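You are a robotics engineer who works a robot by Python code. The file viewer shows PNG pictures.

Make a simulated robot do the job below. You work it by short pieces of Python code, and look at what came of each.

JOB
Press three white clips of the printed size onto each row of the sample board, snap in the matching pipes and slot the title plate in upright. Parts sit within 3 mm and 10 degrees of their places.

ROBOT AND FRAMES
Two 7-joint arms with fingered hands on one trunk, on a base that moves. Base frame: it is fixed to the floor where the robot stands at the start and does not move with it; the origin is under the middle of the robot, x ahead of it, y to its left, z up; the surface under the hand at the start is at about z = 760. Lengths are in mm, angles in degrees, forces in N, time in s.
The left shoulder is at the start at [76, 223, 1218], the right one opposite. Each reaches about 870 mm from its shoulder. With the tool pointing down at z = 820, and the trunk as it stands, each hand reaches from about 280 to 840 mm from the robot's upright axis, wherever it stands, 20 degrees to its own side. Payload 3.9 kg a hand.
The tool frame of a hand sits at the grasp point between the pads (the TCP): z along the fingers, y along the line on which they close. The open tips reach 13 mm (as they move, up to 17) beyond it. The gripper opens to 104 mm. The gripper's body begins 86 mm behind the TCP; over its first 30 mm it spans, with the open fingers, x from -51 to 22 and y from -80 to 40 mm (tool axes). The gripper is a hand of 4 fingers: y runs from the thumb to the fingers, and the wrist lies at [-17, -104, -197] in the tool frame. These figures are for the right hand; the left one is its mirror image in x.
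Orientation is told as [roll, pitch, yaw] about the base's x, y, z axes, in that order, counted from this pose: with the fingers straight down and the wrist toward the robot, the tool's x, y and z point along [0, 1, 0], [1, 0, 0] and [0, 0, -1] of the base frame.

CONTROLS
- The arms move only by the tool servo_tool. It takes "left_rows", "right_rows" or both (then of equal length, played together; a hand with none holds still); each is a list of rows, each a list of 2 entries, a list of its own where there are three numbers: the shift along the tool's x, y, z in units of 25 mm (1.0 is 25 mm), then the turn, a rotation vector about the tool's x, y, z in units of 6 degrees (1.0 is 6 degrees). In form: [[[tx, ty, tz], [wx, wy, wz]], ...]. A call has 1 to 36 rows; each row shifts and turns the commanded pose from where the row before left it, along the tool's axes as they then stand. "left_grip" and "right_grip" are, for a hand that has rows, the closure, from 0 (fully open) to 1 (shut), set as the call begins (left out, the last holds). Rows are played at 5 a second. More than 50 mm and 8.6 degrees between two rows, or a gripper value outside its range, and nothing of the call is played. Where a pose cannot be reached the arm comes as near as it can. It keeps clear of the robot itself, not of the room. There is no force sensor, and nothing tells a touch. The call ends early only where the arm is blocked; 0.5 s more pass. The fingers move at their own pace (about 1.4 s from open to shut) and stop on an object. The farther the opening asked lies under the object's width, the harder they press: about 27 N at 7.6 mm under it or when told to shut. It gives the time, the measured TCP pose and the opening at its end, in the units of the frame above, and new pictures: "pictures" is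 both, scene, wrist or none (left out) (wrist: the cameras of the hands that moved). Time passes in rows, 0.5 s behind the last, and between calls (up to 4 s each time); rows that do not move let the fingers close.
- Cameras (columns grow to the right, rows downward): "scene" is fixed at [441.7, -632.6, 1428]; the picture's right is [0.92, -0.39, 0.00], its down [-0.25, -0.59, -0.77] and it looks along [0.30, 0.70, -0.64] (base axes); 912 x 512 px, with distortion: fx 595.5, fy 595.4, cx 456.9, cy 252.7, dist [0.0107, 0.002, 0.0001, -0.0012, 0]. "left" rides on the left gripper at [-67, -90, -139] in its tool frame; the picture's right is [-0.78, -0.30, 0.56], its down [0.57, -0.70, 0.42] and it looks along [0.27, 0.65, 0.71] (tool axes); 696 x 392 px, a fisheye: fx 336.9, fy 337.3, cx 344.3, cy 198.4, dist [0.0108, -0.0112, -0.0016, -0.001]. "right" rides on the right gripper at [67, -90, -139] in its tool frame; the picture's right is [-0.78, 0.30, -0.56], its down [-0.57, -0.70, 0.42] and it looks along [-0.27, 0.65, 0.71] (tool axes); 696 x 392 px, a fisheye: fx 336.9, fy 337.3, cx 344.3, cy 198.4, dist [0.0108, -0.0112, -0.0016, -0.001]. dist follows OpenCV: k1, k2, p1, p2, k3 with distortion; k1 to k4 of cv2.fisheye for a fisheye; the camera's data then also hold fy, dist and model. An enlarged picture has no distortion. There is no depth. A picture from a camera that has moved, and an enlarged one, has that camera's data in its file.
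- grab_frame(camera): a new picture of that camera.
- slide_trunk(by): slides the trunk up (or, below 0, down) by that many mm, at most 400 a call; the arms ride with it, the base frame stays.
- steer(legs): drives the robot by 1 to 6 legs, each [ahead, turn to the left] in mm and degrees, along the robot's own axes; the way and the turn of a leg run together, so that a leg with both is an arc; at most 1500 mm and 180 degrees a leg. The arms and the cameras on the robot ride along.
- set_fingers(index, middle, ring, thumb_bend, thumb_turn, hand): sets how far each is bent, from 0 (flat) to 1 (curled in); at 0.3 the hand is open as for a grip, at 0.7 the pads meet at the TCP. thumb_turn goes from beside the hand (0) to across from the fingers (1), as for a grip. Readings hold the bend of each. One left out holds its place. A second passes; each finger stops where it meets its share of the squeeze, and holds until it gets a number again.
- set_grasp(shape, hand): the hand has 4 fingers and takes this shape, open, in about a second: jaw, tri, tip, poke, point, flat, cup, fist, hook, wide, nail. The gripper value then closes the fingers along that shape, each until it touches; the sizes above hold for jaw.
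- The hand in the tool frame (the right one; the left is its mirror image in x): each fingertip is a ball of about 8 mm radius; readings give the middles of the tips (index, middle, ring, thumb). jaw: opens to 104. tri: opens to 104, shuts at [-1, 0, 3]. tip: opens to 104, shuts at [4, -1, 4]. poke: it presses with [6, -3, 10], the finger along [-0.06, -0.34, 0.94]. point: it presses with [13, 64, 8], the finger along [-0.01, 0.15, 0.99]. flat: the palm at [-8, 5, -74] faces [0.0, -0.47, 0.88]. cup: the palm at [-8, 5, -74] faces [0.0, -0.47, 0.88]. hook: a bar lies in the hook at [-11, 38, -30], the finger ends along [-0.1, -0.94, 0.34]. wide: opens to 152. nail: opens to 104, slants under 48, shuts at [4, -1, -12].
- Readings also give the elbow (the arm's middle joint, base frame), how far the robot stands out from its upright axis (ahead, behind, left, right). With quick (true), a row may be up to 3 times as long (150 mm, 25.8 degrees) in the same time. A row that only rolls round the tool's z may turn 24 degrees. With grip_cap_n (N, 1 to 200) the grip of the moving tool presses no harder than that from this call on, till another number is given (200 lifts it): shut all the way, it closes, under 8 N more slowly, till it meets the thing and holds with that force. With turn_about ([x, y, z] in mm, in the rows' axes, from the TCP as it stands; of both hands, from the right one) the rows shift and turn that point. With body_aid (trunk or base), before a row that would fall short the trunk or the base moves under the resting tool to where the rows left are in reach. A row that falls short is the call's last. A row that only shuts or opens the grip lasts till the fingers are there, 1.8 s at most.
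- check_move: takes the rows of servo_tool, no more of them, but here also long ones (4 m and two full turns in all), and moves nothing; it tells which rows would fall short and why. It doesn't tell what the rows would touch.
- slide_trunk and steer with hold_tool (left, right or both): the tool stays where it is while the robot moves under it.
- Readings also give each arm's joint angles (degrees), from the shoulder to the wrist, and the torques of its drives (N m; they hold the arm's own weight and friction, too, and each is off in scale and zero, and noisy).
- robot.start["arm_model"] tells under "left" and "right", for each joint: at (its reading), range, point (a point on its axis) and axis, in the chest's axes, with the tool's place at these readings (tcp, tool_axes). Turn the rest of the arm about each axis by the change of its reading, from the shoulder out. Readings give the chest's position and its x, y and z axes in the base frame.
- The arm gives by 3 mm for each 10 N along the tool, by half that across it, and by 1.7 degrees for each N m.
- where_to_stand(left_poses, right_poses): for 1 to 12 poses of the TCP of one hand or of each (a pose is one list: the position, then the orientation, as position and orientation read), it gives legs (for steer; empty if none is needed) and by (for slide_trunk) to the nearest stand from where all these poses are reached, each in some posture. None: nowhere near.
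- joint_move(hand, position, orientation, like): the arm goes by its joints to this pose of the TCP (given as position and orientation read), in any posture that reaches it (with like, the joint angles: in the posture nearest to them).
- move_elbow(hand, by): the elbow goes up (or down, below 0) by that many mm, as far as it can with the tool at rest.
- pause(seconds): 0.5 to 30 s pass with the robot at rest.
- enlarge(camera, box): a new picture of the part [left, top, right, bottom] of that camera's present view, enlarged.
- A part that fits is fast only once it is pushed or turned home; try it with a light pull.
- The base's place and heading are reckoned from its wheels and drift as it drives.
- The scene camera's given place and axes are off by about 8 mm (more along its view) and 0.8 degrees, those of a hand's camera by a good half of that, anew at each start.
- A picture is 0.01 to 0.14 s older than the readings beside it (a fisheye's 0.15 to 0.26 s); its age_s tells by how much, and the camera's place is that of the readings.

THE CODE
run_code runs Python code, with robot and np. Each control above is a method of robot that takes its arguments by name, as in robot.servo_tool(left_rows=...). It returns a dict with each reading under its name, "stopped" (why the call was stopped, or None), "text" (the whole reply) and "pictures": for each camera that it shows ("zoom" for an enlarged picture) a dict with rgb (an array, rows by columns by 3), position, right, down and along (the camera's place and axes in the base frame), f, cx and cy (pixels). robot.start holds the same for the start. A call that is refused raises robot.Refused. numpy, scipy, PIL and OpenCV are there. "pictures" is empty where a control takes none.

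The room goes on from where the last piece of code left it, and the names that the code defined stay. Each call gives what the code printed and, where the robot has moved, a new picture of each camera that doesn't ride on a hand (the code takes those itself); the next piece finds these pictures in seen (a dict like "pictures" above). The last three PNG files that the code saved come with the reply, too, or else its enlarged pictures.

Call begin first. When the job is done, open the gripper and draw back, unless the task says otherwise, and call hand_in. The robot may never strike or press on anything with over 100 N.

Request:
begin()

```text
The code runs in /workdir/runs/start0.
time: 0.0
left_position: [557.2, 274.6, 1008.5]
left_orientation: [0.1, 0.0, 0.0]
left_gripper_width: 103.6
left_shape: jaw
left_bend: [0.3, 0.3, 0.3, 0.3, 0.98]
left_fingertips: [[-12.0, 59.5, 2.9], [10.7, 59.7, 3.3], [35.0, 59.4, 0.9], [-0.4, -59.4, 0.6]]
left_joint angles: [17.1, 32.7, -5.6, 122.7, 25.9, -96.1, 25.4]
left_joint torques: [12.22, 6.39, 5.41, 5.96, -0.97, 0.67, -0.04]
left_elbow: [186.9, 369.5, 992.1]
right_position: [471.1, -189.7, 1033.8]
right_orientation: [0.0, 0.0, 0.0]
right_gripper_width: 103.7
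right_shape: jaw
right_bend: [0.3, 0.3, 0.3, 0.3, 0.98]
right_fingertips: [[11.9, 59.1, 3.1], [-10.4, 60.7, 3.4], [-35.4, 59.2, 0.0], [0.3, -60.8, 1.2]]
right_joint angles: [14.1, 8.2, -13.1, 138.1, 0.1, -114.0, 18.9]
right_joint torques: [10.43, 0.95, 0.79, 4.94, -0.57, 0.72, 0.07]
right_elbow: [170.1, -252.8, 943.5]
trunk travel left (down, up): [-670.0, 270.0]
robot x, y, heading: [-0.5, -0.5, -0.0]
stands out: [635.0, 235.0, 445.0, 315.0]
chest position: [0.8, -0.3, 1216.5]
chest axes: [[1.0, 0.0, -0.0002], [0.0, 1.0, -0.0001], [0.0002, 0.0001, 1.0]]
at 0 s; pictures: scene
```

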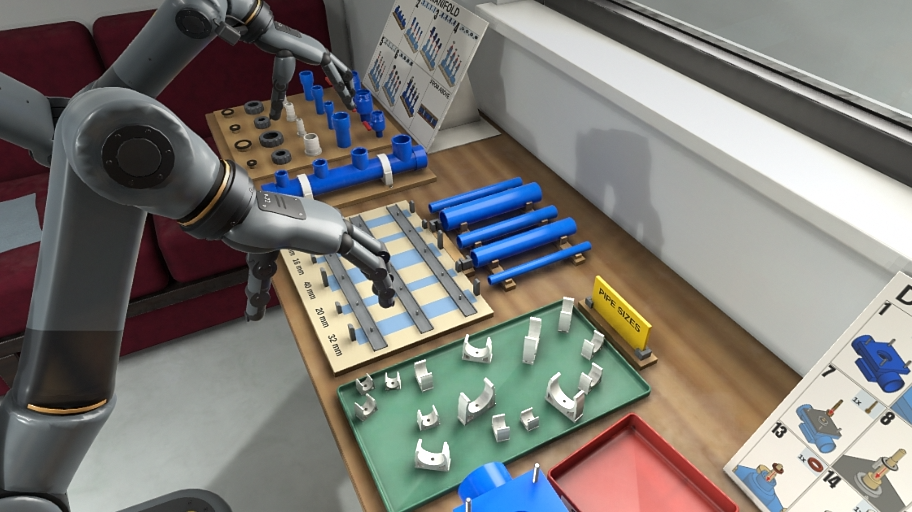

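```python
from PIL import Image
import cv2, json
def save(p, name):
    Image.fromarray(p['rgb']).save(name)
print(robot.start.keys())
print(robot.start['arm_model'])
for k,v in robot.start['pictures']['scene'].items():
    if k!='rgb': print(k,v)
r=robot.enlarge(camera='scene', box=[270,180,520,385]); save(r['pictures']['zoom'],'a.png')
print({k:v for k,v in r['pictures']['zoom'].items() if k!='rgb'}, r['pictures']['zoom']['rgb'].shape)
r=robot.grab_frame(camera='left'); save(r['pictures']['left'],'b.png')
r=robot.grab_frame(camera='right'); save(r['pictures']['right'],'c.png')
print({k:v for k,v in r['pictures']['right'].items() if k!='rgb'})
```

```text
dict_keys(['stopped', 'text', 'time', 'left_position', 'left_orientation', 'left_gripper_width', 'left_shape', 'left_bend', 'left_fingertips', 'left_joint angles', 'left_joint torques', 'left_elbow', 'right_position', 'right_orientation', 'right_gripper_width', 'right_shape', 'right_bend', 'right_fingertips', 'right_joint angles', 'right_joint torques', 'right_elbow', 'trunk travel left (down, up)', 'robot x, y, heading', 'stands out', 'chest position', 'chest axes', 'pictures', 'arm_model'])
{'left': {'at': [17.14, 32.71, -5.55, 122.65, 25.85, -96.05, 25.4], 'range': [[-66.0, 170.0], [-23.0, 147.0], [-147.0, 147.0], [2.0, 144.0], [-164.0, 164.0], [-115.0, 115.0], [-172.0, 172.0]], 'point': [[69.8, 153.5, 0.1], [75.9, 222.7, 1.0], [100.5, 268.5, -68.5], [186.6, 370.3, -223.7], [280.4, 334.3, -171.9], [453.1, 291.1, -11.2], [486.2, 291.1, -55.1]], 'axis': [[0.0, -0.9553, -0.2956], [0.9555, -0.0871, 0.2817], [-0.2841, -0.5277, 0.8005], [-0.0139, -0.8325, -0.5538], [-0.6539, 0.4266, -0.6249], [-0.3424, -0.9033, -0.2584], [-0.602, -0.0002, 0.7985]], 'slides': [False, False, False, False, False, False, False], 'tcp': [557.6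, 274.3, -207.7], 'tool_axes': [[-0.0002, 1.0, 0.0001], [1.0, 0.0002, 0.0002], [0.0002, 0.0001, -1.0]]}, 'right': {'at': [14.11, 8.17, -13.14, 138.14, 0.07, -114.01, 18.91], 'range': [[-66.0, 170.0], [-23.0, 147.0], [-147.0, 147.0], [2.0, 144.0], [-164.0, 164.0], [-115.0, 115.0], [-172.0, 172.0]], 'point': [[69.8, -153.6, 0.1], [74.8, -222.9, 0.7], [95.7, -234.5, -82.7], [172.3, -252.7, -271.6], [246.4, -216.5, -194.2], [365.5, -206.1, 13.7], [398.6, -206.1, -30.3]], 'axis': [[0.0, -0.9554, 0.2955], [-0.9698, -0.072, -0.233], [0.2408, -0.1332, -0.9614], [0.2577, -0.9462, 0.1957], [0.4451, 0.296, 0.8452], [0.2587, -0.946, 0.195], [0.6019, 0.0, -0.7985]], 'slides': [False, False, False, False, False, False, False], 'tcp': [470.0, -189.3, -182.9], 'tool_axes': [[0.0001, 1.0, 0.0], [1.0, -0.0001, 0.0002], [0.0002, 0.0, -1.0]]}}
position [ 441.7 -632.6 1428. ]
right [ 0.9201 -0.3917  0.    ]
down [-0.2522 -0.5924 -0.7652]
along [ 0.2997  0.704  -0.6438]
f 595.5
cx 456.9
cy 252.7
fy 595.4
dist [ 0.0107  0.002   0.0001 -0.0012  0.    ]
model radial
age_s 0.049
{'position': array([ 441.7, -632.6, 1428. ]), 'right': array([ 0.9201, -0.3917,  0.    ]), 'down': array([-0.2522, -0.5924, -0.7652]), 'along': array([ 0.2997,  0.704 , -0.6438]), 'f': 1492.8, 'cx': 610.5, 'cy': 182.1, 'age_s': 0.049} (514, 912, 3)
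{'position': array([ 382. , -121.3, 1175.8]), 'right': array([ 0.2956, -0.7758,  0.5576]), 'down': array([-0.7022, -0.5721, -0.4238]), 'along': array([ 0.6478, -0.2662, -0.7138]), 'f': 336.9, 'cx': 344.3, 'cy': 198.4, 'fy': 337.3, 'dist': array([ 0.0108, -0.0112, -0.0016, -0.001 ]), 'model': 'fisheye', 'age_s': 0.183}
at 0 s; pictures: a.png, b.png, c.png
```

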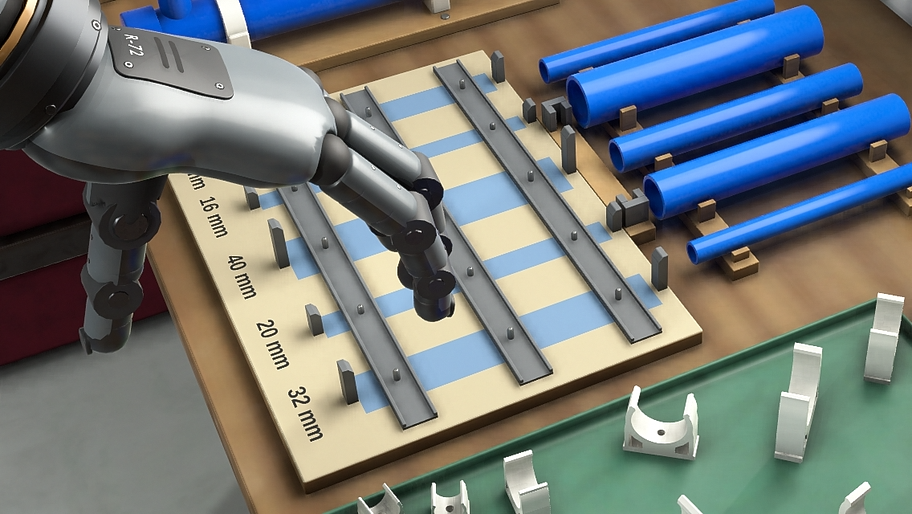

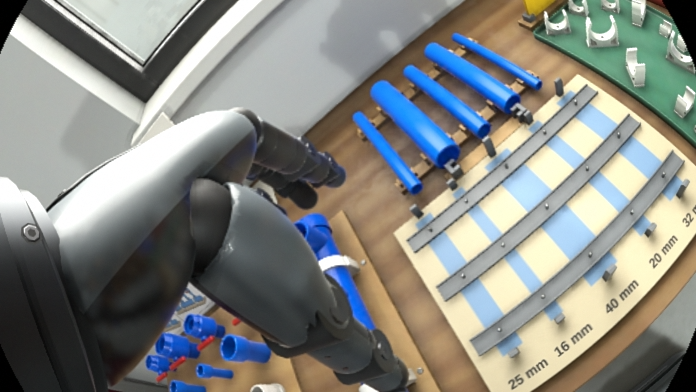

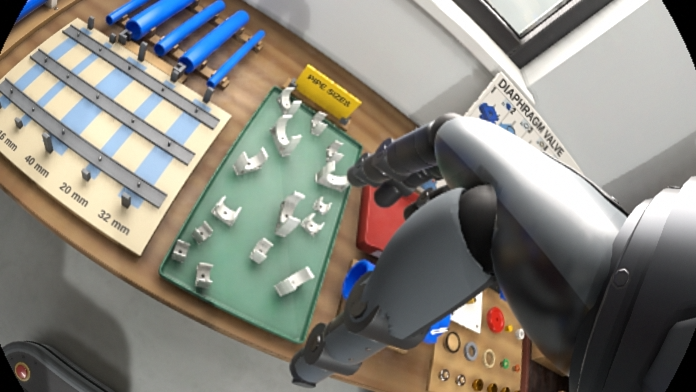

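```python
r=robot.enlarge(camera='scene', box=[335,340,515,490]); save(r['pictures']['zoom'],'a.png')
r=robot.enlarge(camera='scene', box=[480,270,680,440]); save(r['pictures']['zoom'],'b.png')
r=robot.enlarge(camera='scene', box=[400,165,610,310]); save(r['pictures']['zoom'],'c.png')
```

```text
at 0 s; pictures: a.png, b.png, c.png
```

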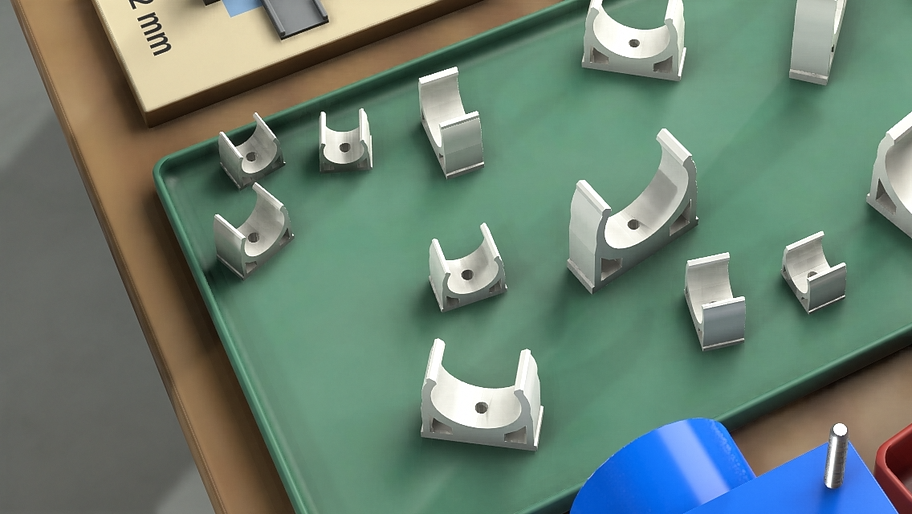

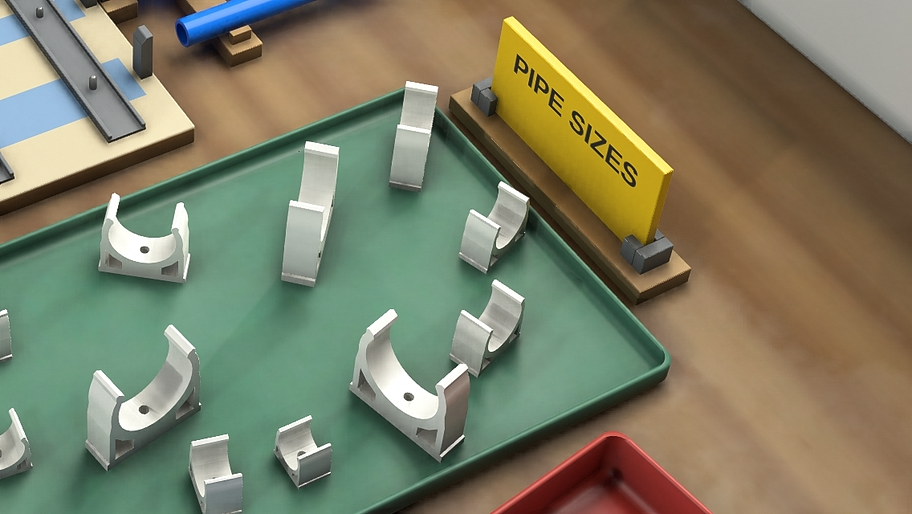

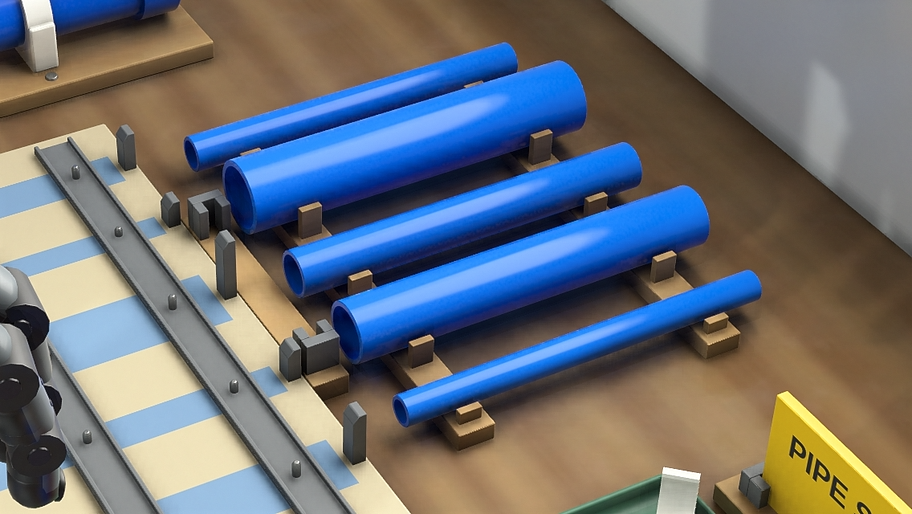

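```python
from scipy.spatial.transform import Rotation as Rot
from scipy.optimize import least_squares
np.set_printoptions(precision=2, suppress=True, linewidth=160)
R0=np.array([[0,1,0],[1,0,0],[0,0,-1.]]).T
def ori2R(o): return Rot.from_euler('xyz',o,degrees=True).as_matrix()@R0
def R2ori(R): return Rot.from_matrix(R@R0.T).as_euler('xyz',degrees=True)
def camR(p): return np.array([p['right'],p['down'],p['along']]).T
def pix2ray_c(p,uv):
    uv=np.atleast_2d(np.array(uv,float))
    K=np.array([[p['f'],0,p['cx']],[0,p.get('fy',p['f']),p['cy']],[0,0,1]])
    m=p.get('model')
    if m=='fisheye':
        x=(uv[:,0]-p['cx'])/p['f']; y=(uv[:,1]-p['cy'])/p['fy']
        td=np.hypot(x,y); t=td.copy(); k=p['dist']
        for i in range(12):
            t=td/(1+k[0]*t**2+k[1]*t**4+k[2]*t**6+k[3]*t**8)
        s=np.sin(t)/np.maximum(td,1e-9)
        return np.c_[x*s,y*s,np.cos(t)]
    if m=='radial':
        n=cv2.undistortPoints(uv.reshape(-1,1,2),K,np.array(p['dist'])).reshape(-1,2)
    else:
        n=np.c_[(uv[:,0]-p['cx'])/p['f'],(uv[:,1]-p['cy'])/p['f']]
    d=np.c_[n,np.ones(len(n))]
    return d/np.linalg.norm(d,axis=1)[:,None]
def proj_c(p,X):
    X=np.atleast_2d(X); m=p.get('model')
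    if m=='fisheye':
        r=np.hypot(X[:,0],X[:,1]); t=np.arctan2(r,X[:,2]); k=p['dist']
        td=t*(1+k[0]*t**2+k[1]*t**4+k[2]*t**6+k[3]*t**8)
        s=td/np.maximum(r,1e-9)
        return np.c_[p['cx']+p['f']*X[:,0]*s,p['cy']+p['fy']*X[:,1]*s]
    x=X[:,0]/X[:,2]; y=X[:,1]/X[:,2]
    if m=='radial':
        k=p['dist']; r2=x*x+y*y; g=1+k[0]*r2+k[1]*r2**2+k[4]*r2**3
        x,y=x*g+2*k[2]*x*y+k[3]*(r2+2*x*x), y*g+k[2]*(r2+2*y*y)+2*k[3]*x*y
    return np.c_[p['cx']+p['f']*x,p['cy']+p.get('fy',p['f'])*y]
def proj(p,X): return proj_c(p,(np.atleast_2d(X)-p['position'])@camR(p))
def ray(p,uv): return pix2ray_c(p,uv)@camR(p).T
def onz(p,uv,z):
    d=ray(p,uv); t=(z-p['position'][2])/d[:,2]
    return p['position']+d*t[:,None]
def tri(obs):
    A=np.zeros((3,3)); b=np.zeros(3)
    for p,uv in obs:
        d=ray(p,uv)[0]; M=np.eye(3)-np.outer(d,d); A+=M; b+=M@p['position']
    X=np.linalg.solve(A,b)
    return X,[float(np.linalg.norm(np.cross(X-p['position'],ray(p,uv)[0]))) for p,uv in obs]
S=robot.start['pictures']['scene']
L0=robot.grab_frame(camera='left')['pictures']['left']
R0p=robot.grab_frame(camera='right')['pictures']['right']
print('board corners',onz(S,[[335,371],[493,311],[408,200]],772))
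print('tray',onz(S,[[336,388],[575,297],[650,390]],770))
print('pipes',onz(S,[[491,281],[590,245],[432,209],[520,181]],780))
print('plate',onz(S,[[592,307],[643,358]],772))
print(tri([(S,[493,311]),(L0,[578,74]),(R0p,[231,114])]))
print(tri([(S,[408,200]),(L0,[394,233]),(R0p,[78,18])]))
print(tri([(S,[335,371]),(R0p,[141,254])]))
print(tri([(S,[597,275]),(R0p,[307,65])]))
print(tri([(S,[651,326]),(R0p,[362,98])]))
```

```text
board corners [[492.55 -83.06 772.  ]
 [743.63 -64.66 772.  ]
 [722.39 265.34 772.  ]]
tray [[ 486.83 -110.21  770.  ]
 [ 876.9   -85.88  770.  ]
 [ 874.85 -279.09  770.  ]]
pipes [[766.01 -10.1  780.  ]
 [961.68   5.37 780.  ]
 [750.18 209.7  780.  ]
 [943.98 229.39 780.  ]]
plate [[ 888.02 -116.77  772.  ]
 [ 898.62 -230.99  772.  ]]
(array([745.92, -50.22, 767.25]), [8.09012462599594, 6.992807526151618, 12.5109907143333])
(array([728.46, 310.47, 749.7 ]), [10.640746788951326, 8.108171869521547, 14.738175493887704])
(array([494.43, -61.73, 746.58]), [0.09036095396661033, 0.10873837944809402])
(array([910.9 , -87.33, 816.44]), [8.031323985288033, 8.032174545520826])
(array([ 919.86, -209.14,  824.39]), [12.224195009789264, 12.225156185114411])
at 0 s; pictures: none, as the robot has not moved
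```

```python
import pickle
ST={'r':robot.start}
def upd(r):
    if 'right_position' in r and 'left_position' in r: ST['r']=r
    else:
        d=dict(ST['r']); d.update(r); ST['r']=d
    return r
def pose(h='right',r=None):
    r=r or ST['r']
    return np.array(r[h+'_position'],float), ori2R(r[h+'_orientation'])
def mkrows(p0,Ra,p1,Rb,step=30,astep=7,n=None):
    rv=Rot.from_matrix(Ra.T@Rb).as_rotvec()
    d=np.linalg.norm(p1-p0); a=np.degrees(np.linalg.norm(rv))
    if n is None: n=max(1,int(np.ceil(d/step-1e-6)),int(np.ceil(a/astep-1e-6)))
    rows=[]; R=Ra.copy()
    for i in range(n):
        t=R.T@((p1-p0)/n)
        rows.append([(t/25).tolist(),(np.degrees(rv)/n/6).tolist()])
        R=R@Rot.from_rotvec(rv/n).as_matrix()
    return rows
def chk(h,p1,o1):
    p0,Ra=pose(h)
    rows=mkrows(p0,Ra,np.array(p1,float),ori2R(o1),step=100,astep=20)
    return robot.check_move(**{h+'_rows':rows})['text']
for P,o in [([860,-50,790],[0,0,0]),([860,100,790],[0,0,90]),([900,-170,820],[0,0,0]),([830,-150,780],[0,0,0]),([520,-140,780],[0,0,0]),([520,-140,780],[0,0,90]),([520,-140,780],[0,0,-90]),([540,230,790],[0,0,90]),([690,230,790],[0,0,90]),([690,230,790],[0,0,0]),([540,230,790],[0,0,0])]:
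    print(P,o,chk('right',P,o))
```

```text
[860, -50, 790] [0, 0, 0] right hand would fall short: row 5 (row 5: the arm is stretched; short by 89.0 mm and 0.0 degrees; no clear posture reaches the last pose from here; it does with the base 100.0 mm ahead and 0.0 to the left and the trunk moved by -150.0; with body_aid the robot looks for a place from which the rows are in reach)
right fingertips at the last pose, as now bent (base frame): [[918.0, -38.0, 787.0], [919.0, -61.0, 786.0], [918.0, -85.0, 790.0], [799.0, -50.0, 789.0]]
[860, 100, 790] [0, 0, 90] right hand would fall short: row 5, 6 (row 5: the arm is stretched; short by 86.0 mm and 15.0 degrees; no clear posture reaches the last pose from here; it does with the base 300.0 mm ahead and 0.0 to the left; with body_aid the robot looks for a place from which the rows are in reach)
right fingertips at the last pose, as now bent (base frame): [[847.0, 159.0, 788.0], [870.0, 160.0, 787.0], [894.0, 159.0, 791.0], [859.0, 40.0, 790.0]]
[900, -170, 820] [0, 0, 0] right hand would fall short: row 4, 5 (row 4: the arm is stretched; short by 5.0 mm and 0.0 degrees; no clear posture reaches the last pose from here; it does with the base 200.0 mm ahead and 0.0 to the left; with body_aid the robot looks for a place from which the rows are in reach)
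right fingertips at the last pose, as now bent (base frame): [[958.0, -158.0, 817.0], [959.0, -181.0, 816.0], [958.0, -205.0, 820.0], [839.0, -170.0, 819.0]]
[830, -150, 780] [0, 0, 0] right hand would fall short: row 5 (row 5: the arm is stretched; short by 48.0 mm and 0.0 degrees; the last pose is in reach with the trunk moved by -200.0 mm; with body_aid the robot looks for a place from which the rows are in reach)
right fingertips at the last pose, as now bent (base frame): [[888.0, -138.0, 777.0], [889.0, -161.0, 776.0], [888.0, -185.0, 780.0], [769.0, -150.0, 779.0]]
[520, -140, 780] [0, 0, 0] every row is in reach
right fingertips at the last pose, as now bent (base frame): [[578.0, -127.0, 777.0], [579.0, -150.0, 776.0], [578.0, -174.0, 780.0], [459.0, -139.0, 779.0]]
[520, -140, 780] [0, 0, 90] every row is in reach
right fingertips at the last pose, as now bent (base frame): [[507.0, -81.0, 777.0], [530.0, -80.0, 776.0], [554.0, -81.0, 780.0], [519.0, -200.0, 779.0]]
[520, -140, 780] [0, 0, -90] every row is in reach
right fingertips at the last pose, as now bent (base frame): [[531.0, -199.0, 777.0], [508.0, -200.0, 776.0], [484.0, -199.0, 780.0], [519.0, -80.0, 779.0]]
[540, 230, 790] [0, 0, 90] every row is in reach
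right fingertips at the last pose, as now bent (base frame): [[527.0, 289.0, 787.0], [550.0, 290.0, 786.0], [574.0, 289.0, 790.0], [539.0, 170.0, 789.0]]
[690, 230, 790] [0, 0, 90] right hand would fall short: row 5, 6 (row 5: the arm is stretched; short by 6.0 mm and 1.0 degrees; no clear posture reaches the last pose from here; it does with the base 200.0 mm ahead and 0.0 to the left; with body_aid the robot looks for a place from which the rows are in reach)
right fingertips at the last pose, as now bent (base frame): [[677.0, 289.0, 788.0], [700.0, 290.0, 787.0], [724.0, 289.0, 791.0], [689.0, 170.0, 790.0]]
[690, 230, 790] [0, 0, 0] right hand would fall short: row 6 (row 6: the arm would meet the robot's body; short by 72.0 mm and 0.0 degrees; no clear posture reaches the last pose from here; it does with the base 200.0 mm ahead and 0.0 to the left; with body_aid the robot looks for a place from which the rows are in reach)
right fingertips at the last pose, as now bent (base frame): [[748.0, 243.0, 788.0], [749.0, 220.0, 787.0], [748.0, 196.0, 791.0], [629.0, 231.0, 790.0]]
[540, 230, 790] [0, 0, 0] every row is in reach
right fingertips at the last pose, as now bent (base frame): [[598.0, 242.0, 787.0], [599.0, 219.0, 786.0], [598.0, 195.0, 790.0], [479.0, 230.0, 789.0]]
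at 0 s; pictures: scene
```

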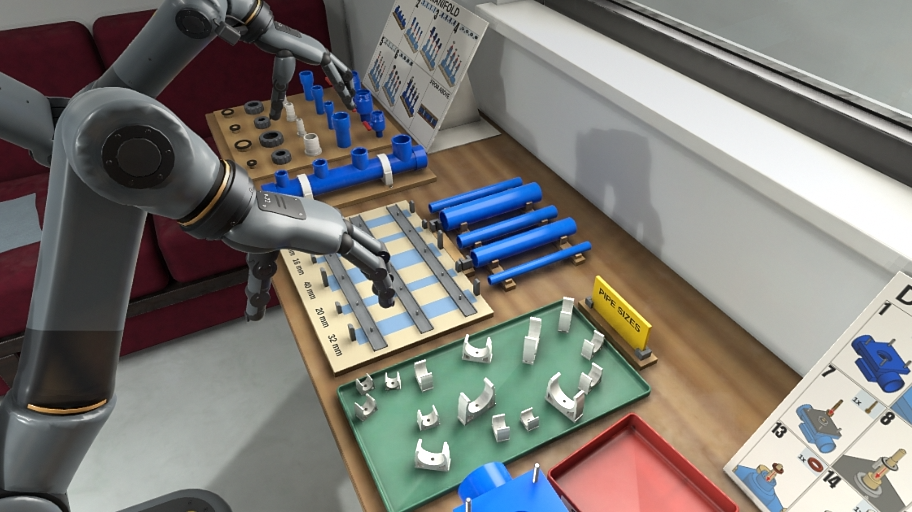

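```python
ps=[[860,0,790,0,0,90],[850,210,790,0,0,90],[910,-160,820,0,0,0],[830,-150,780,0,0,45],[520,-140,780,0,0,45],[540,230,790,0,0,90],[690,230,790,0,0,90],[690,-20,790,0,0,90],[540,-30,790,0,0,90],[560,-260,780,0,0,60]]
print(robot.where_to_stand(right_poses=ps)['text'])
r=robot.enlarge(camera='right', box=[0,200,340,392]); save(r['pictures']['zoom'],'a.png')
r=robot.enlarge(camera='scene', box=[0,280,400,512]); save(r['pictures']['zoom'],'b.png')
for z in (100,200,300,400): print(z,onz(R0p,[[60,350],[110,380],[22,372]],z), onz(S,[[200,491],[228,510]],z))
print('edge',onz(S,[[275,290],[365,510]],755))
```

```text
legs: [[0.0, 21.8], [403.9, 0.0], [0.0, -21.8]]
by: 0.0
100 [[260.3   84.56 100.  ]
 [276.22 -85.7  100.  ]
 [118.77 157.92 100.  ]] [[168.25 257.97 100.  ]
 [222.76 184.94 100.  ]]
200 [[271.62  65.42 200.  ]
 [286.06 -89.01 200.  ]
 [143.24 131.96 200.  ]] [[188.84 190.91 200.  ]
 [239.25 123.38 200.  ]]
300 [[282.93  46.29 300.  ]
 [295.89 -92.32 300.  ]
 [167.71 106.01 300.  ]] [[209.43 123.85 300.  ]
 [255.74  61.81 300.  ]]
400 [[294.24  27.15 400.  ]
 [305.72 -95.63 400.  ]
 [192.18  80.05 400.  ]] [[230.03  56.79 400.  ]
 [272.22   0.25 400.  ]]
edge [[ 445.1   132.55  755.  ]
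 [ 476.02 -280.8   755.  ]]
at 0 s; pictures: scene, a.png, b.png
```

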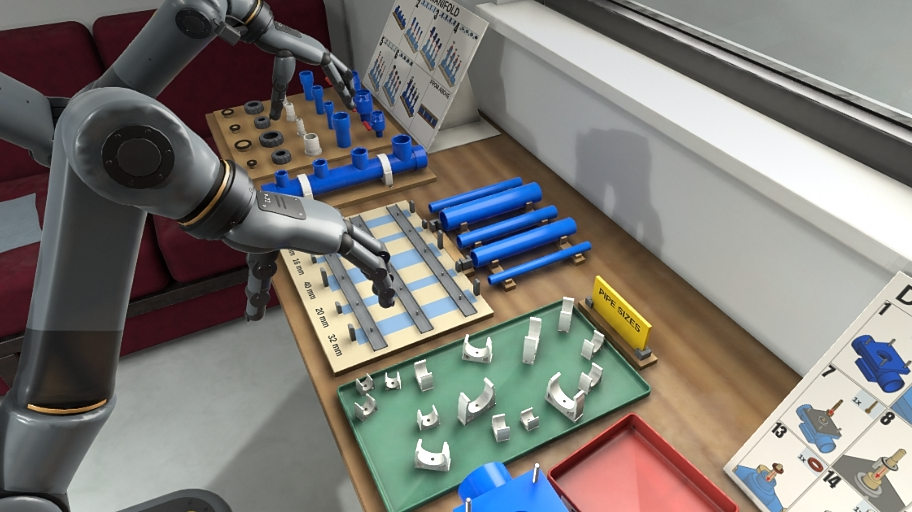

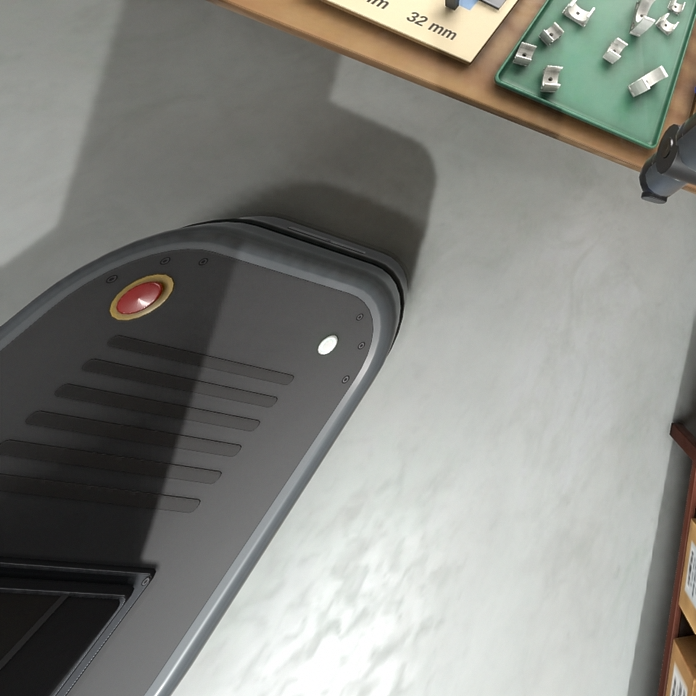

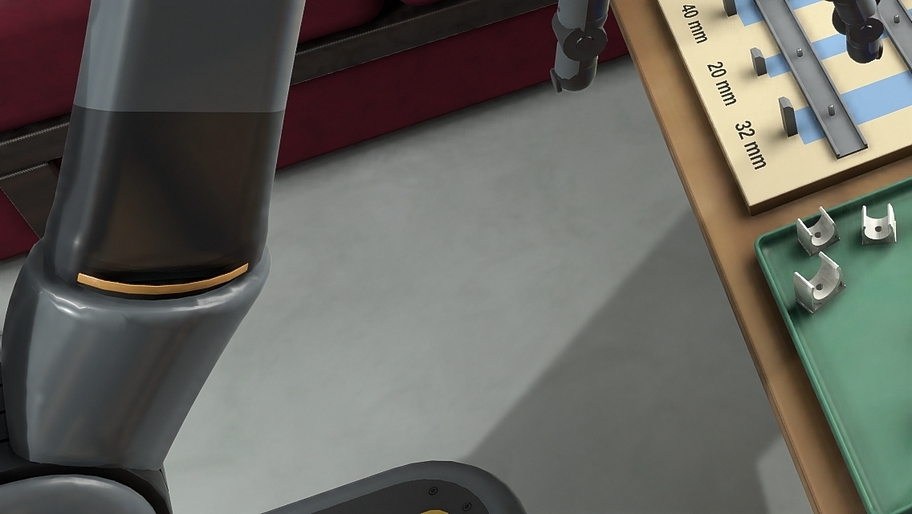

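```python
AM=robot.start['arm_model']
def fk(h,q):
    m=AM[h]; R=np.eye(3); t=np.zeros(3); pts=[]
    for i in range(7):
        a=np.array(m['axis'][i]); a/=np.linalg.norm(a); p=np.array(m['point'][i])
        pts.append(R@p+t)
        Ri=Rot.from_rotvec(a*np.radians(q[i]-m['at'][i])).as_matrix()
        t=R@(p-Ri@p)+t; R=R@Ri
    return R@np.array(m['tcp'])+t, R@np.array(m['tool_axes']).T, pts
def ik(h,P,R,q0=None,margin=4):
    m=AM[h]; rg=np.array(m['range']); lo=rg[:,0]+margin; hi=rg[:,1]-margin; lo[3]=15
    q0=np.clip(np.array(q0 if q0 is not None else [30,35,-10,90,20,-70,20.]),lo+.1,hi-.1)
    def f(q):
        p,Rr,_=fk(h,q)
        return np.r_[p-P,200*Rot.from_matrix(Rr@R.T).as_rotvec(),0.005*(q-q0)]
    s=least_squares(f,q0,bounds=(lo,hi),max_nfev=60)
    return s.x,np.linalg.norm(s.fun[:6])
tests=[[860,0,790,94],[850,220,790,94],[910,-160,830,4],[830,-130,780,0],[830,-130,780,130],[830,-220,780,0],[520,-130,780,0],[520,-130,780,130],[520,-130,780,-40],[540,230,790,94],[690,230,790,94],[540,-30,790,94],[550,-260,780,60],[740,120,830,4]]
for bx,by,bz,hd in [(220,100,1216,0),(220,150,1150,0),(250,150,1180,0),(230,60,1150,15)]:
    print(bx,by,bz,hd)
    Rh=Rot.from_euler('z',hd,degrees=True).as_matrix()
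    for t in tests:
        q,e=ik('right',Rh.T@(np.array(t[:3])-[bx,by,bz]),Rh.T@ori2R([0,0,t[3]]))
        el=Rh@fk('right',q)[2][3]+[bx,by,bz]
        print('  ',t,round(e,1),q.round(0),el.round(0))
```

```text
220 100 1216 0
   [860, 0, 790, 94] 0.0 [ 49.  15. -23.  47.  68. -80. -79.] [ 541. -149. 1056.]
   [850, 220, 790, 94] 10.5 [ 70.  -5. -52.  21.  91. -58. -72.] [ 558.  -14. 1121.]
   [910, -160, 830, 4] 0.0 [ 28.  25. -18.  78.  22. -61.  17.] [ 461. -224.  999.]
   [830, -130, 780, 0] 0.0 [ 13.  24. -23.  92.  10. -61.  29.] [ 386. -226.  961.]
   [830, -130, 780, 130] 8.7 [  63.   22.  -47.   21.   91.  -94. -126.] [ 575. -155. 1117.]
   [830, -220, 780, 0] 0.0 [ 11.  29. -14.  90.  20. -58.  19.] [ 377. -256.  971.]
   [520, -130, 780, 0] 0.0 [-44.  40. -28. 137. -16. -49.  46.] [ 105. -281. 1049.]
   [520, -130, 780, 130] 0.0 [ -8.  51. -20. 124.  80. -94. -92.] [ 281. -342. 1025.]
   [520, -130, 780, -40] 0.0 [-28.  44. -45. 133. -29. -84.  95.] [ 173. -303. 1017.]
   [540, 230, 790, 94] 0.0 [ 19.  19. -64. 113.  38. -67. -20.] [ 404. -184.  954.]
   [690, 230, 790, 94] 0.0 [ 32.   8. -48.  86.  52. -70. -39.] [ 467. -124.  981.]
   [540, -30, 790, 94] 0.0 [ -8.  49. -30. 133.  64. -70. -52.] [ 275. -333. 1016.]
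   [550, -260, 780, 60] 0.0 [-36.  65.   3. 122.  89. -49. -58.] [ 190. -380. 1119.]
   [740, 120, 830, 4] 0.0 [ 18.  11. -49. 101.  -8. -80.  52.] [ 403. -148.  948.]
220 150 1150 0
   [860, 0, 790, 94] 0.0 [ 48.  27. -26.  61.  78. -86. -73.] [ 536. -157. 1002.]
   [850, 220, 790, 94] 0.0 [ 58.   5. -33.  50.  68. -75. -60.] [ 556.  -33. 1014.]
   [910, -160, 830, 4] 0.0 [ 30.  31. -13.  83.  29. -69.  13.] [ 465. -202.  952.]
   [830, -130, 780, 0] 0.0 [ 13.  29. -15. 100.  18. -69.  23.] [ 388. -204.  908.]
   [830, -130, 780, 130] 0.0 [  62.   25.  -23.   24.   71. -107. -127.] [ 576. -128. 1064.]
   [830, -220, 780, 0] 0.0 [ 12.  35.  -7.  95.  29. -66.  13.] [ 380. -232.  923.]
   [520, -130, 780, 0] 5.8 [-56. 143. -13. 140. -37. -46. 160.] [ 425. -279. 1293.]
   [520, -130, 780, 130] 0.0 [ -12.   58.   -5.  129.   92. -100.  -93.] [ 268. -318.  996.]
   [520, -130, 780, -40] 6.5 [-51. -19. -23. 140. -43. -63.  31.] [114.  53. 949.]
   [540, 230, 790, 94] 0.0 [ 20.  28. -58. 128.  44. -74. -17.] [ 411. -179.  906.]
   [690, 230, 790, 94] 0.0 [ 31.  15. -42. 101.  56. -79. -36.] [ 467. -114.  918.]
   [540, -30, 790, 94] 0.0 [-16.  44. -10. 140.  72. -86. -55.] [ 242. -270.  942.]
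   [550, -260, 780, 60] 0.0 [-28.  36.  26. 123.  79. -88. -63.] [ 179. -249.  945.]
   [740, 120, 830, 4] 0.0 [ 18.  15. -42. 113.  -3. -89.  46.] [ 406. -122.  886.]
250 150 1180 0
   [860, 0, 790, 94] 0.0 [ 40.  28. -25.  69.  75. -85. -71.] [ 538. -169. 1003.]
   [850, 220, 790, 94] 0.0 [ 49.   6. -34.  60.  64. -74. -57.] [ 564.  -49. 1009.]
   [910, -160, 830, 4] 0.0 [ 23.  32. -13.  89.  28. -67.  14.] [ 463. -209.  963.]
   [830, -130, 780, 0] 0.0 [  7.  29. -16. 103.  16. -66.  24.] [ 385. -205.  929.]
   [830, -130, 780, 130] 0.0 [  48.   32.  -26.   48.   78. -106. -117.] [ 564. -178. 1043.]
   [830, -220, 780, 0] 0.0 [  5.  34.  -7.  99.  27. -62.  14.] [ 377. -232.  943.]
   [520, -130, 780, 0] 3.6 [-49.  96. -26. 140. -33. -40. 110.] [ 268. -359. 1207.]
   [520, -130, 780, 130] 0.0 [-19.  55.  -6. 130.  85. -99. -97.] [ 266. -306. 1014.]
   [520, -130, 780, -40] 0.0 [-58.  -5. -24. 140. -39. -58.  44.] [ 93.  -5. 999.]
   [540, 230, 790, 94] 0.0 [ 13.  27. -62. 128.  37. -73. -20.] [ 404. -178.  921.]
   [690, 230, 790, 94] 0.0 [ 26.  18. -47. 104.  53. -75. -35.] [ 476. -128.  938.]
   [540, -30, 790, 94] 0.0 [-24.  31.  -9. 140.  61. -92. -64.] [ 224. -215.  944.]
   [550, -260, 780, 60] 0.0 [-45.  61.  20. 122.  97. -59. -67.] [ 182. -318. 1094.]
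   [740, 120, 830, 4] 0.0 [ 11.  15. -45. 115.  -8. -86.  46.] [ 399. -126.  905.]
230 60 1150 15
   [860, 0, 790, 94] 0.0 [ 29.  32. -12.  84.  70. -87. -59.] [ 554. -221.  950.]
   [850, 220, 790, 94] 0.0 [ 46.  13. -28.  67.  60. -75. -47.] [591. -93. 973.]
   [910, -160, 830, 4] 0.0 [ 12.  38.  -5. 102.  25. -74.  26.] [ 485. -282.  932.]
   [830, -130, 780, 0] 0.0 [ -2.  31.  -9. 114.  10. -73.  35.] [ 410. -273.  899.]
   [830, -130, 780, 130] 0.0 [  33.   50.  -24.   74.   93. -100.  -99.] [ 570. -285. 1012.]
   [830, -220, 780, 0] 0.0 [ -9.  40.   0. 113.  23. -66.  29.] [ 390. -320.  926.]
   [520, -130, 780, 0] 41.4 [-62.  69. -26. 140. -51. -47. 107.] [ 252. -414. 1119.]
   [520, -130, 780, 130] 8.1 [-30.  96.  -5. 140. 112. -56. -91.] [ 416. -421. 1172.]
   [520, -130, 780, -40] 15.9 [-62.  -1. -35. 140. -59. -70.  69.] [ 103. -140.  988.]
   [540, 230, 790, 94] 0.0 [ 19.  26. -59. 127.  33. -72.  -3.] [ 490. -205.  900.]
   [690, 230, 790, 94] 0.0 [ 27.  21. -41. 106.  50. -75. -23.] [ 529. -163.  915.]
   [540, -30, 790, 94] 29.8 [ -25.   -3.   -5.  140.   38. -111.  -68.] [ 256. -139.  876.]
   [550, -260, 780, 60] 0.0 [  75.  140. -129.  138.  130.  -23.  -81.] [ 303. -395. 1257.]
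   [740, 120, 830, 4] 0.0 [ 13.  14. -40. 116. -11. -95.  53.] [ 455. -159.  877.]
at 0 s; pictures: none, as the robot has not moved
```

```python
CMD={h:list(pose(h)) for h in ('left','right')}
def sync(h=None):
    for k in ([h] if h else ['left','right']): CMD[k]=list(pose(k))
def play(h,rows,**kw):
    r=None
    for i in range(0,len(rows),36):
        r=upd(robot.servo_tool(**{h+'_rows':rows[i:i+36]},**kw))
        if r['stopped']:
            print('STOPPED',r['stopped']); sync(h); return r
    return r
def move(h,P,R=None,step=30,astep=7,n=None,grip=None,frm='meas',check=True,**kw):
    p0,Ra=pose(h) if frm=='meas' else CMD[h]
    if R is None: R=Ra
    R=np.array(R,float)
    if R.shape==(3,): R=ori2R(R)
    P=np.array(P,float)
    rows=mkrows(p0,Ra,P,R,step,astep,n)
    if check and len(rows)<=36:
        t=robot.check_move(**{h+'_rows':rows})['text']
        if 'every row is in reach' not in t:
            raise RuntimeError(t)
    if grip is not None: kw[h+'_grip']=grip
    CMD[h]=[P,R]
    r=play(h,rows,**kw)
    return r
def show(h='right'):
    r=ST['r']; print(h,r['time'],r[h+'_position'],r[h+'_orientation'],'w',r[h+'_gripper_width'],'q',r[h+'_joint angles'])
r=move('left',[440,330,1040],[0,0,0]); show('left')
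r=upd(robot.steer(legs=[[0,28.4],[273,0],[0,-28.4]])); print(r['text']); sync()
```

```text
left 1.5 [440.5, 329.3, 1038.9] [0.0, -0.2, 0.0] w 103.6 q [0.3, 32.7, 13.1, 143.7, 35.1, -104.8, 19.5]
time: 6.5
left_position: [672.5, 469.6, 1038.2]
left_orientation: [0.0, 0.0, 1.2]
left_gripper_width: 103.6
left_shape: jaw
left_bend: [0.3, 0.3, 0.3, 0.3, 0.98]
left_fingertips: [[-12.0, 59.5, 2.9], [10.7, 59.7, 3.3], [35.0, 59.4, 0.9], [-0.4, -59.4, 0.6]]
left_joint angles: [0.4, 32.7, 13.0, 143.6, 35.1, -104.9, 19.6]
left_joint torques: [7.03, 7.07, 4.89, 4.55, -0.78, 0.76, -0.03]
left_elbow: [331.8, 516.7, 979.1]
right_position: [712.3, -47.3, 1034.3]
right_orientation: [0.0, 0.0, 1.2]
right_gripper_width: 103.8
right_shape: jaw
right_bend: [0.3, 0.3, 0.3, 0.3, 0.98]
right_fingertips: [[11.9, 59.1, 3.1], [-10.4, 60.7, 3.4], [-35.1, 60.5, 0.0], [0.3, -60.8, 1.2]]
right_joint angles: [14.1, 8.1, -13.2, 138.1, 0.0, -114.0, 18.9]
right_joint torques: [10.66, 0.95, 1.02, 4.85, -0.59, 0.69, 0.04]
right_elbow: [419.4, -116.3, 944.6]
trunk travel left (down, up): [-670.0, 270.0]
robot x, y, heading: [240.5, 132.7, 1.3]
stands out: [548.0, 235.0, 460.0, 315.0]
chest position: [239.4, 130.1, 1217.2]
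chest axes: [[0.9997, 0.0231, -0.0001], [-0.0231, 0.9997, 0.0001], [0.0001, -0.0001, 1.0]]
at 7 s; pictures: scene
```

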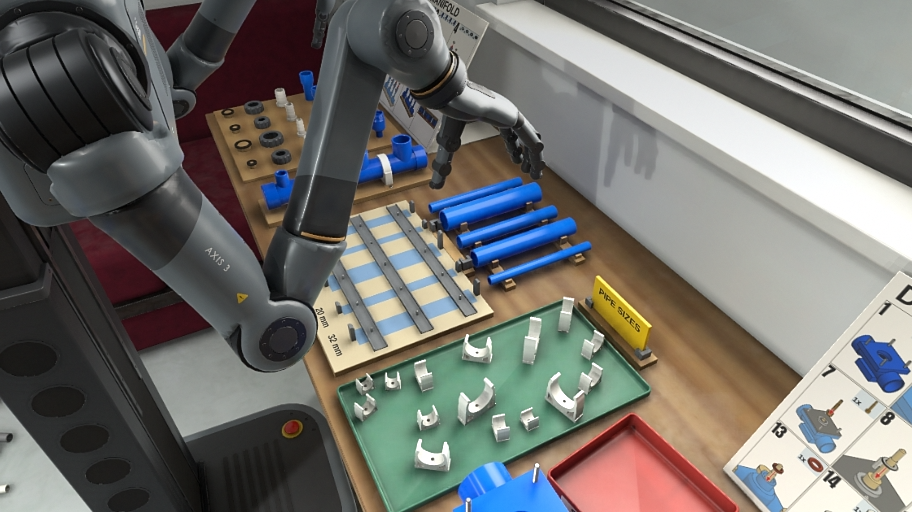

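```python
r=upd(robot.set_grasp(shape='tip',hand='right')); print(r['right_fingertips'],r['right_bend'])
r=move('right',[640,40,930],[0,0,90]); show(); print(r['right_elbow'], r['chest position'])
p=robot.grab_frame(camera='right')['pictures']['right']; save(p,'a.png')
z=robot.enlarge(camera='right',box=[200,40,500,340])['pictures']['zoom']; save(z,'b.png')
print({k:v for k,v in p.items() if k!='rgb'}); print({k:v for k,v in z.items() if k!='rgb'},z['rgb'].shape)
```

```text
[[11.8, 58.5, 3.0], [-11.4, -3.1, -40.6], [-29.8, -8.8, -49.3], [0.3, -60.8, 1.2]] [0.32, 0.9, 0.92, 0.3, 0.98]
right 10.5 [640.6, 38.1, 930.3] [-0.2, 0.0, 90.2] w 98.2 q [7.0, 28.0, -16.0, 134.3, 63.7, -98.9, -37.0]
[382.7, -216.6, 965.3] [239.4, 130.1, 1217.1]
{'position': array([ 572.1,  -50.8, 1071.3]), 'right': array([0.77, 0.3 , 0.56]), 'down': array([ 0.58, -0.7 , -0.42]), 'along': array([ 0.27,  0.65, -0.71]), 'f': 336.9, 'cx': 344.3, 'cy': 198.4, 'fy': 337.3, 'dist': array([ 0.01, -0.01, -0.  , -0.  ]), 'model': 'fisheye', 'age_s': 0.177}
{'position': array([ 572.1,  -50.8, 1071.3]), 'right': array([0.77, 0.3 , 0.56]), 'down': array([ 0.58, -0.7 , -0.42]), 'along': array([ 0.27,  0.65, -0.71]), 'f': 671.2, 'cx': 332.4, 'cy': 370.3, 'age_s': 0.177} (696, 696, 3)
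at 11 s; pictures: scene, a.png, b.png
```

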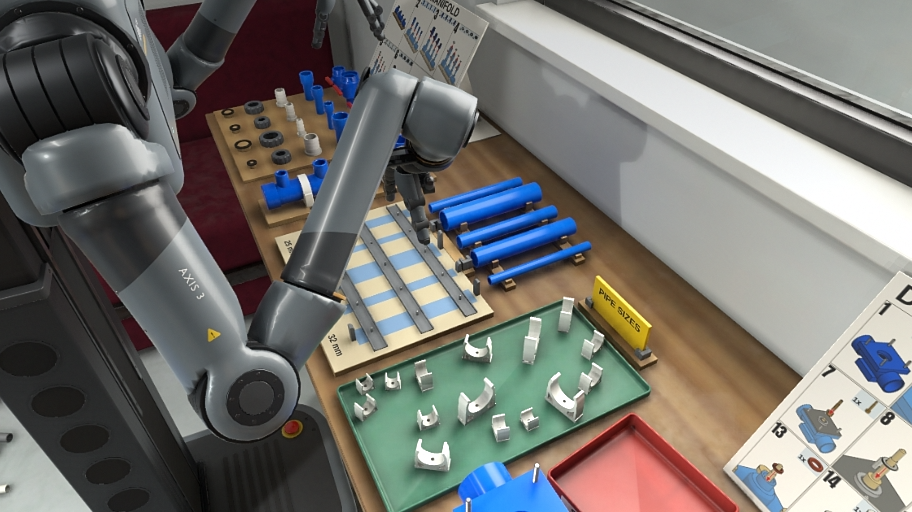

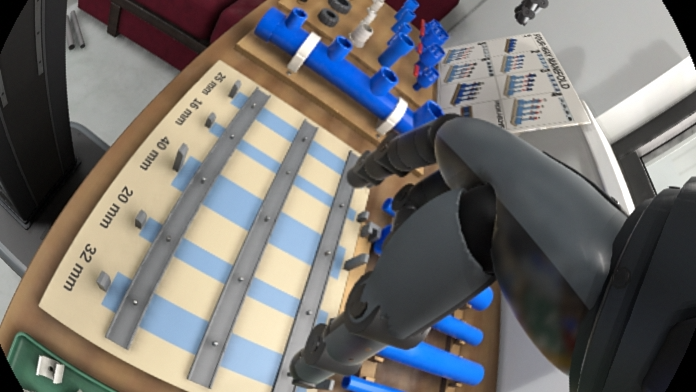

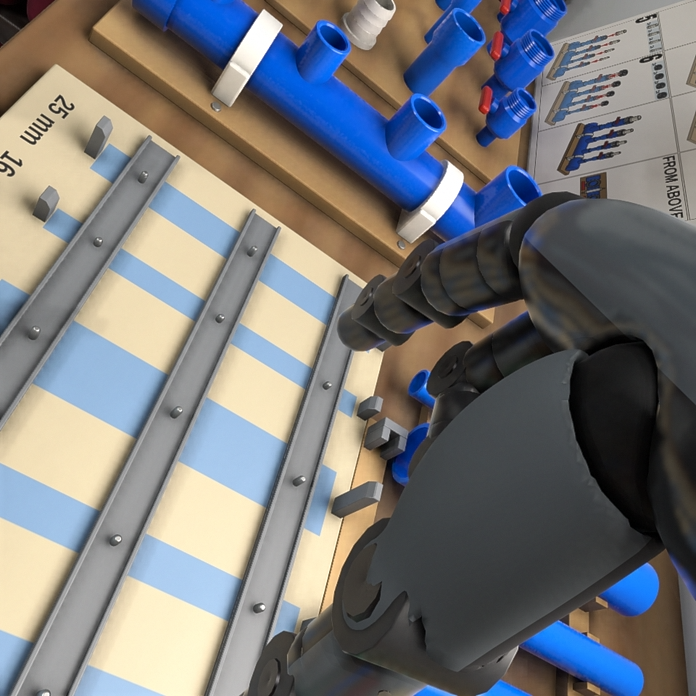

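```python
VIEWS=[]
def grab(h='right'): return robot.grab_frame(camera=h)['pictures'][h]
def zoom(box,h='right'): return robot.enlarge(camera=h,box=[int(round(b)) for b in box])['pictures']['zoom']
def view(boxes=([60,20,400,360],),h='right'):
    v={'pose':pose(h),'cmd':[c.copy() for c in CMD[h]],'r':{k:x for k,x in ST['r'].items() if k!='pictures'},'full':grab(h),'z':[zoom(b,h) for b in boxes]}
    VIEWS.append(v); return v
view()
for P,o in [([680,130,900],[0,0,90]),([690,60,860],[0,0,94]),([620,170,860],[0,0,94]),([700,20,930],[0,0,60]),([690,-20,920],[0,0,25]),([680,160,930],[0,0,120]),([640,100,900],[-15,0,90]),([660,100,900],[0,15,80]),([690,120,900],[12,-10,90])]:
    try:
        r=move('right',P,o); show(); view()
    except RuntimeError as e: print(e)
def sheet(ims,name,cols=3,w=None):
    ims=[i['rgb'] if isinstance(i,dict) else i for i in ims]
    if w: ims=[cv2.resize(i,(w,int(i.shape[0]*w/i.shape[1])),interpolation=cv2.INTER_AREA) for i in ims]
    H=max(i.shape[0] for i in ims); W=max(i.shape[1] for i in ims); rows=(len(ims)+cols-1)//cols
    o=np.zeros((rows*H,cols*W,3),np.uint8)
    for k,i in enumerate(ims): o[k//cols*H:k//cols*H+i.shape[0],k%cols*W:k%cols*W+i.shape[1]]=i
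    Image.fromarray(o).save(name)
sheet([v['z'][0] for v in VIEWS],'a.png',4,400)
```

```text
right 12.0 [679.0, 129.9, 901.5] [-0.1, 0.1, 90.1] w 98.2 q [18.1, 20.7, -29.9, 120.0, 54.6, -91.1, -33.7]
right 13.0 [690.7, 60.7, 857.9] [0.2, -0.3, 93.8] w 98.2 q [13.3, 26.2, -23.1, 115.9, 62.0, -90.3, -47.9]
right 14.4 [620.6, 173.1, 859.2] [0.3, 0.0, 93.8] w 98.2 q [11.6, 18.5, -39.9, 122.4, 46.7, -86.6, -34.0]
right 16.3 [696.2, 14.7, 933.2] [0.0, 0.2, 60.0] w 98.2 q [5.9, 24.4, -14.2, 132.2, 45.7, -92.4, -18.4]
right 17.8 [691.4, -18.0, 917.2] [0.1, -0.2, 25.1] w 98.2 q [-4.8, 19.2, -19.0, 137.0, 15.5, -87.4, 6.5]
right 21.1 [681.4, 161.5, 930.8] [-0.1, 0.6, 119.9] w 98.2 q [34.2, 19.7, -32.8, 108.7, 73.9, -100.3, -51.6]
right 22.6 [640.1, 99.6, 899.2] [-14.6, 0.0, 90.4] w 98.2 q [4.4, 31.0, -33.7, 137.4, 42.6, -80.3, -37.9]
right 23.9 [660.2, 99.7, 898.5] [0.1, 14.9, 79.7] w 98.2 q [19.8, 23.7, -36.3, 124.6, 44.0, -99.7, -17.2]
right 25.2 [690.4, 119.5, 899.6] [12.0, -10.2, 90.4] w 98.2 q [19.1, 18.4, -20.0, 110.0, 71.3, -94.0, -38.5]
at 25 s; pictures: scene, a.png
```

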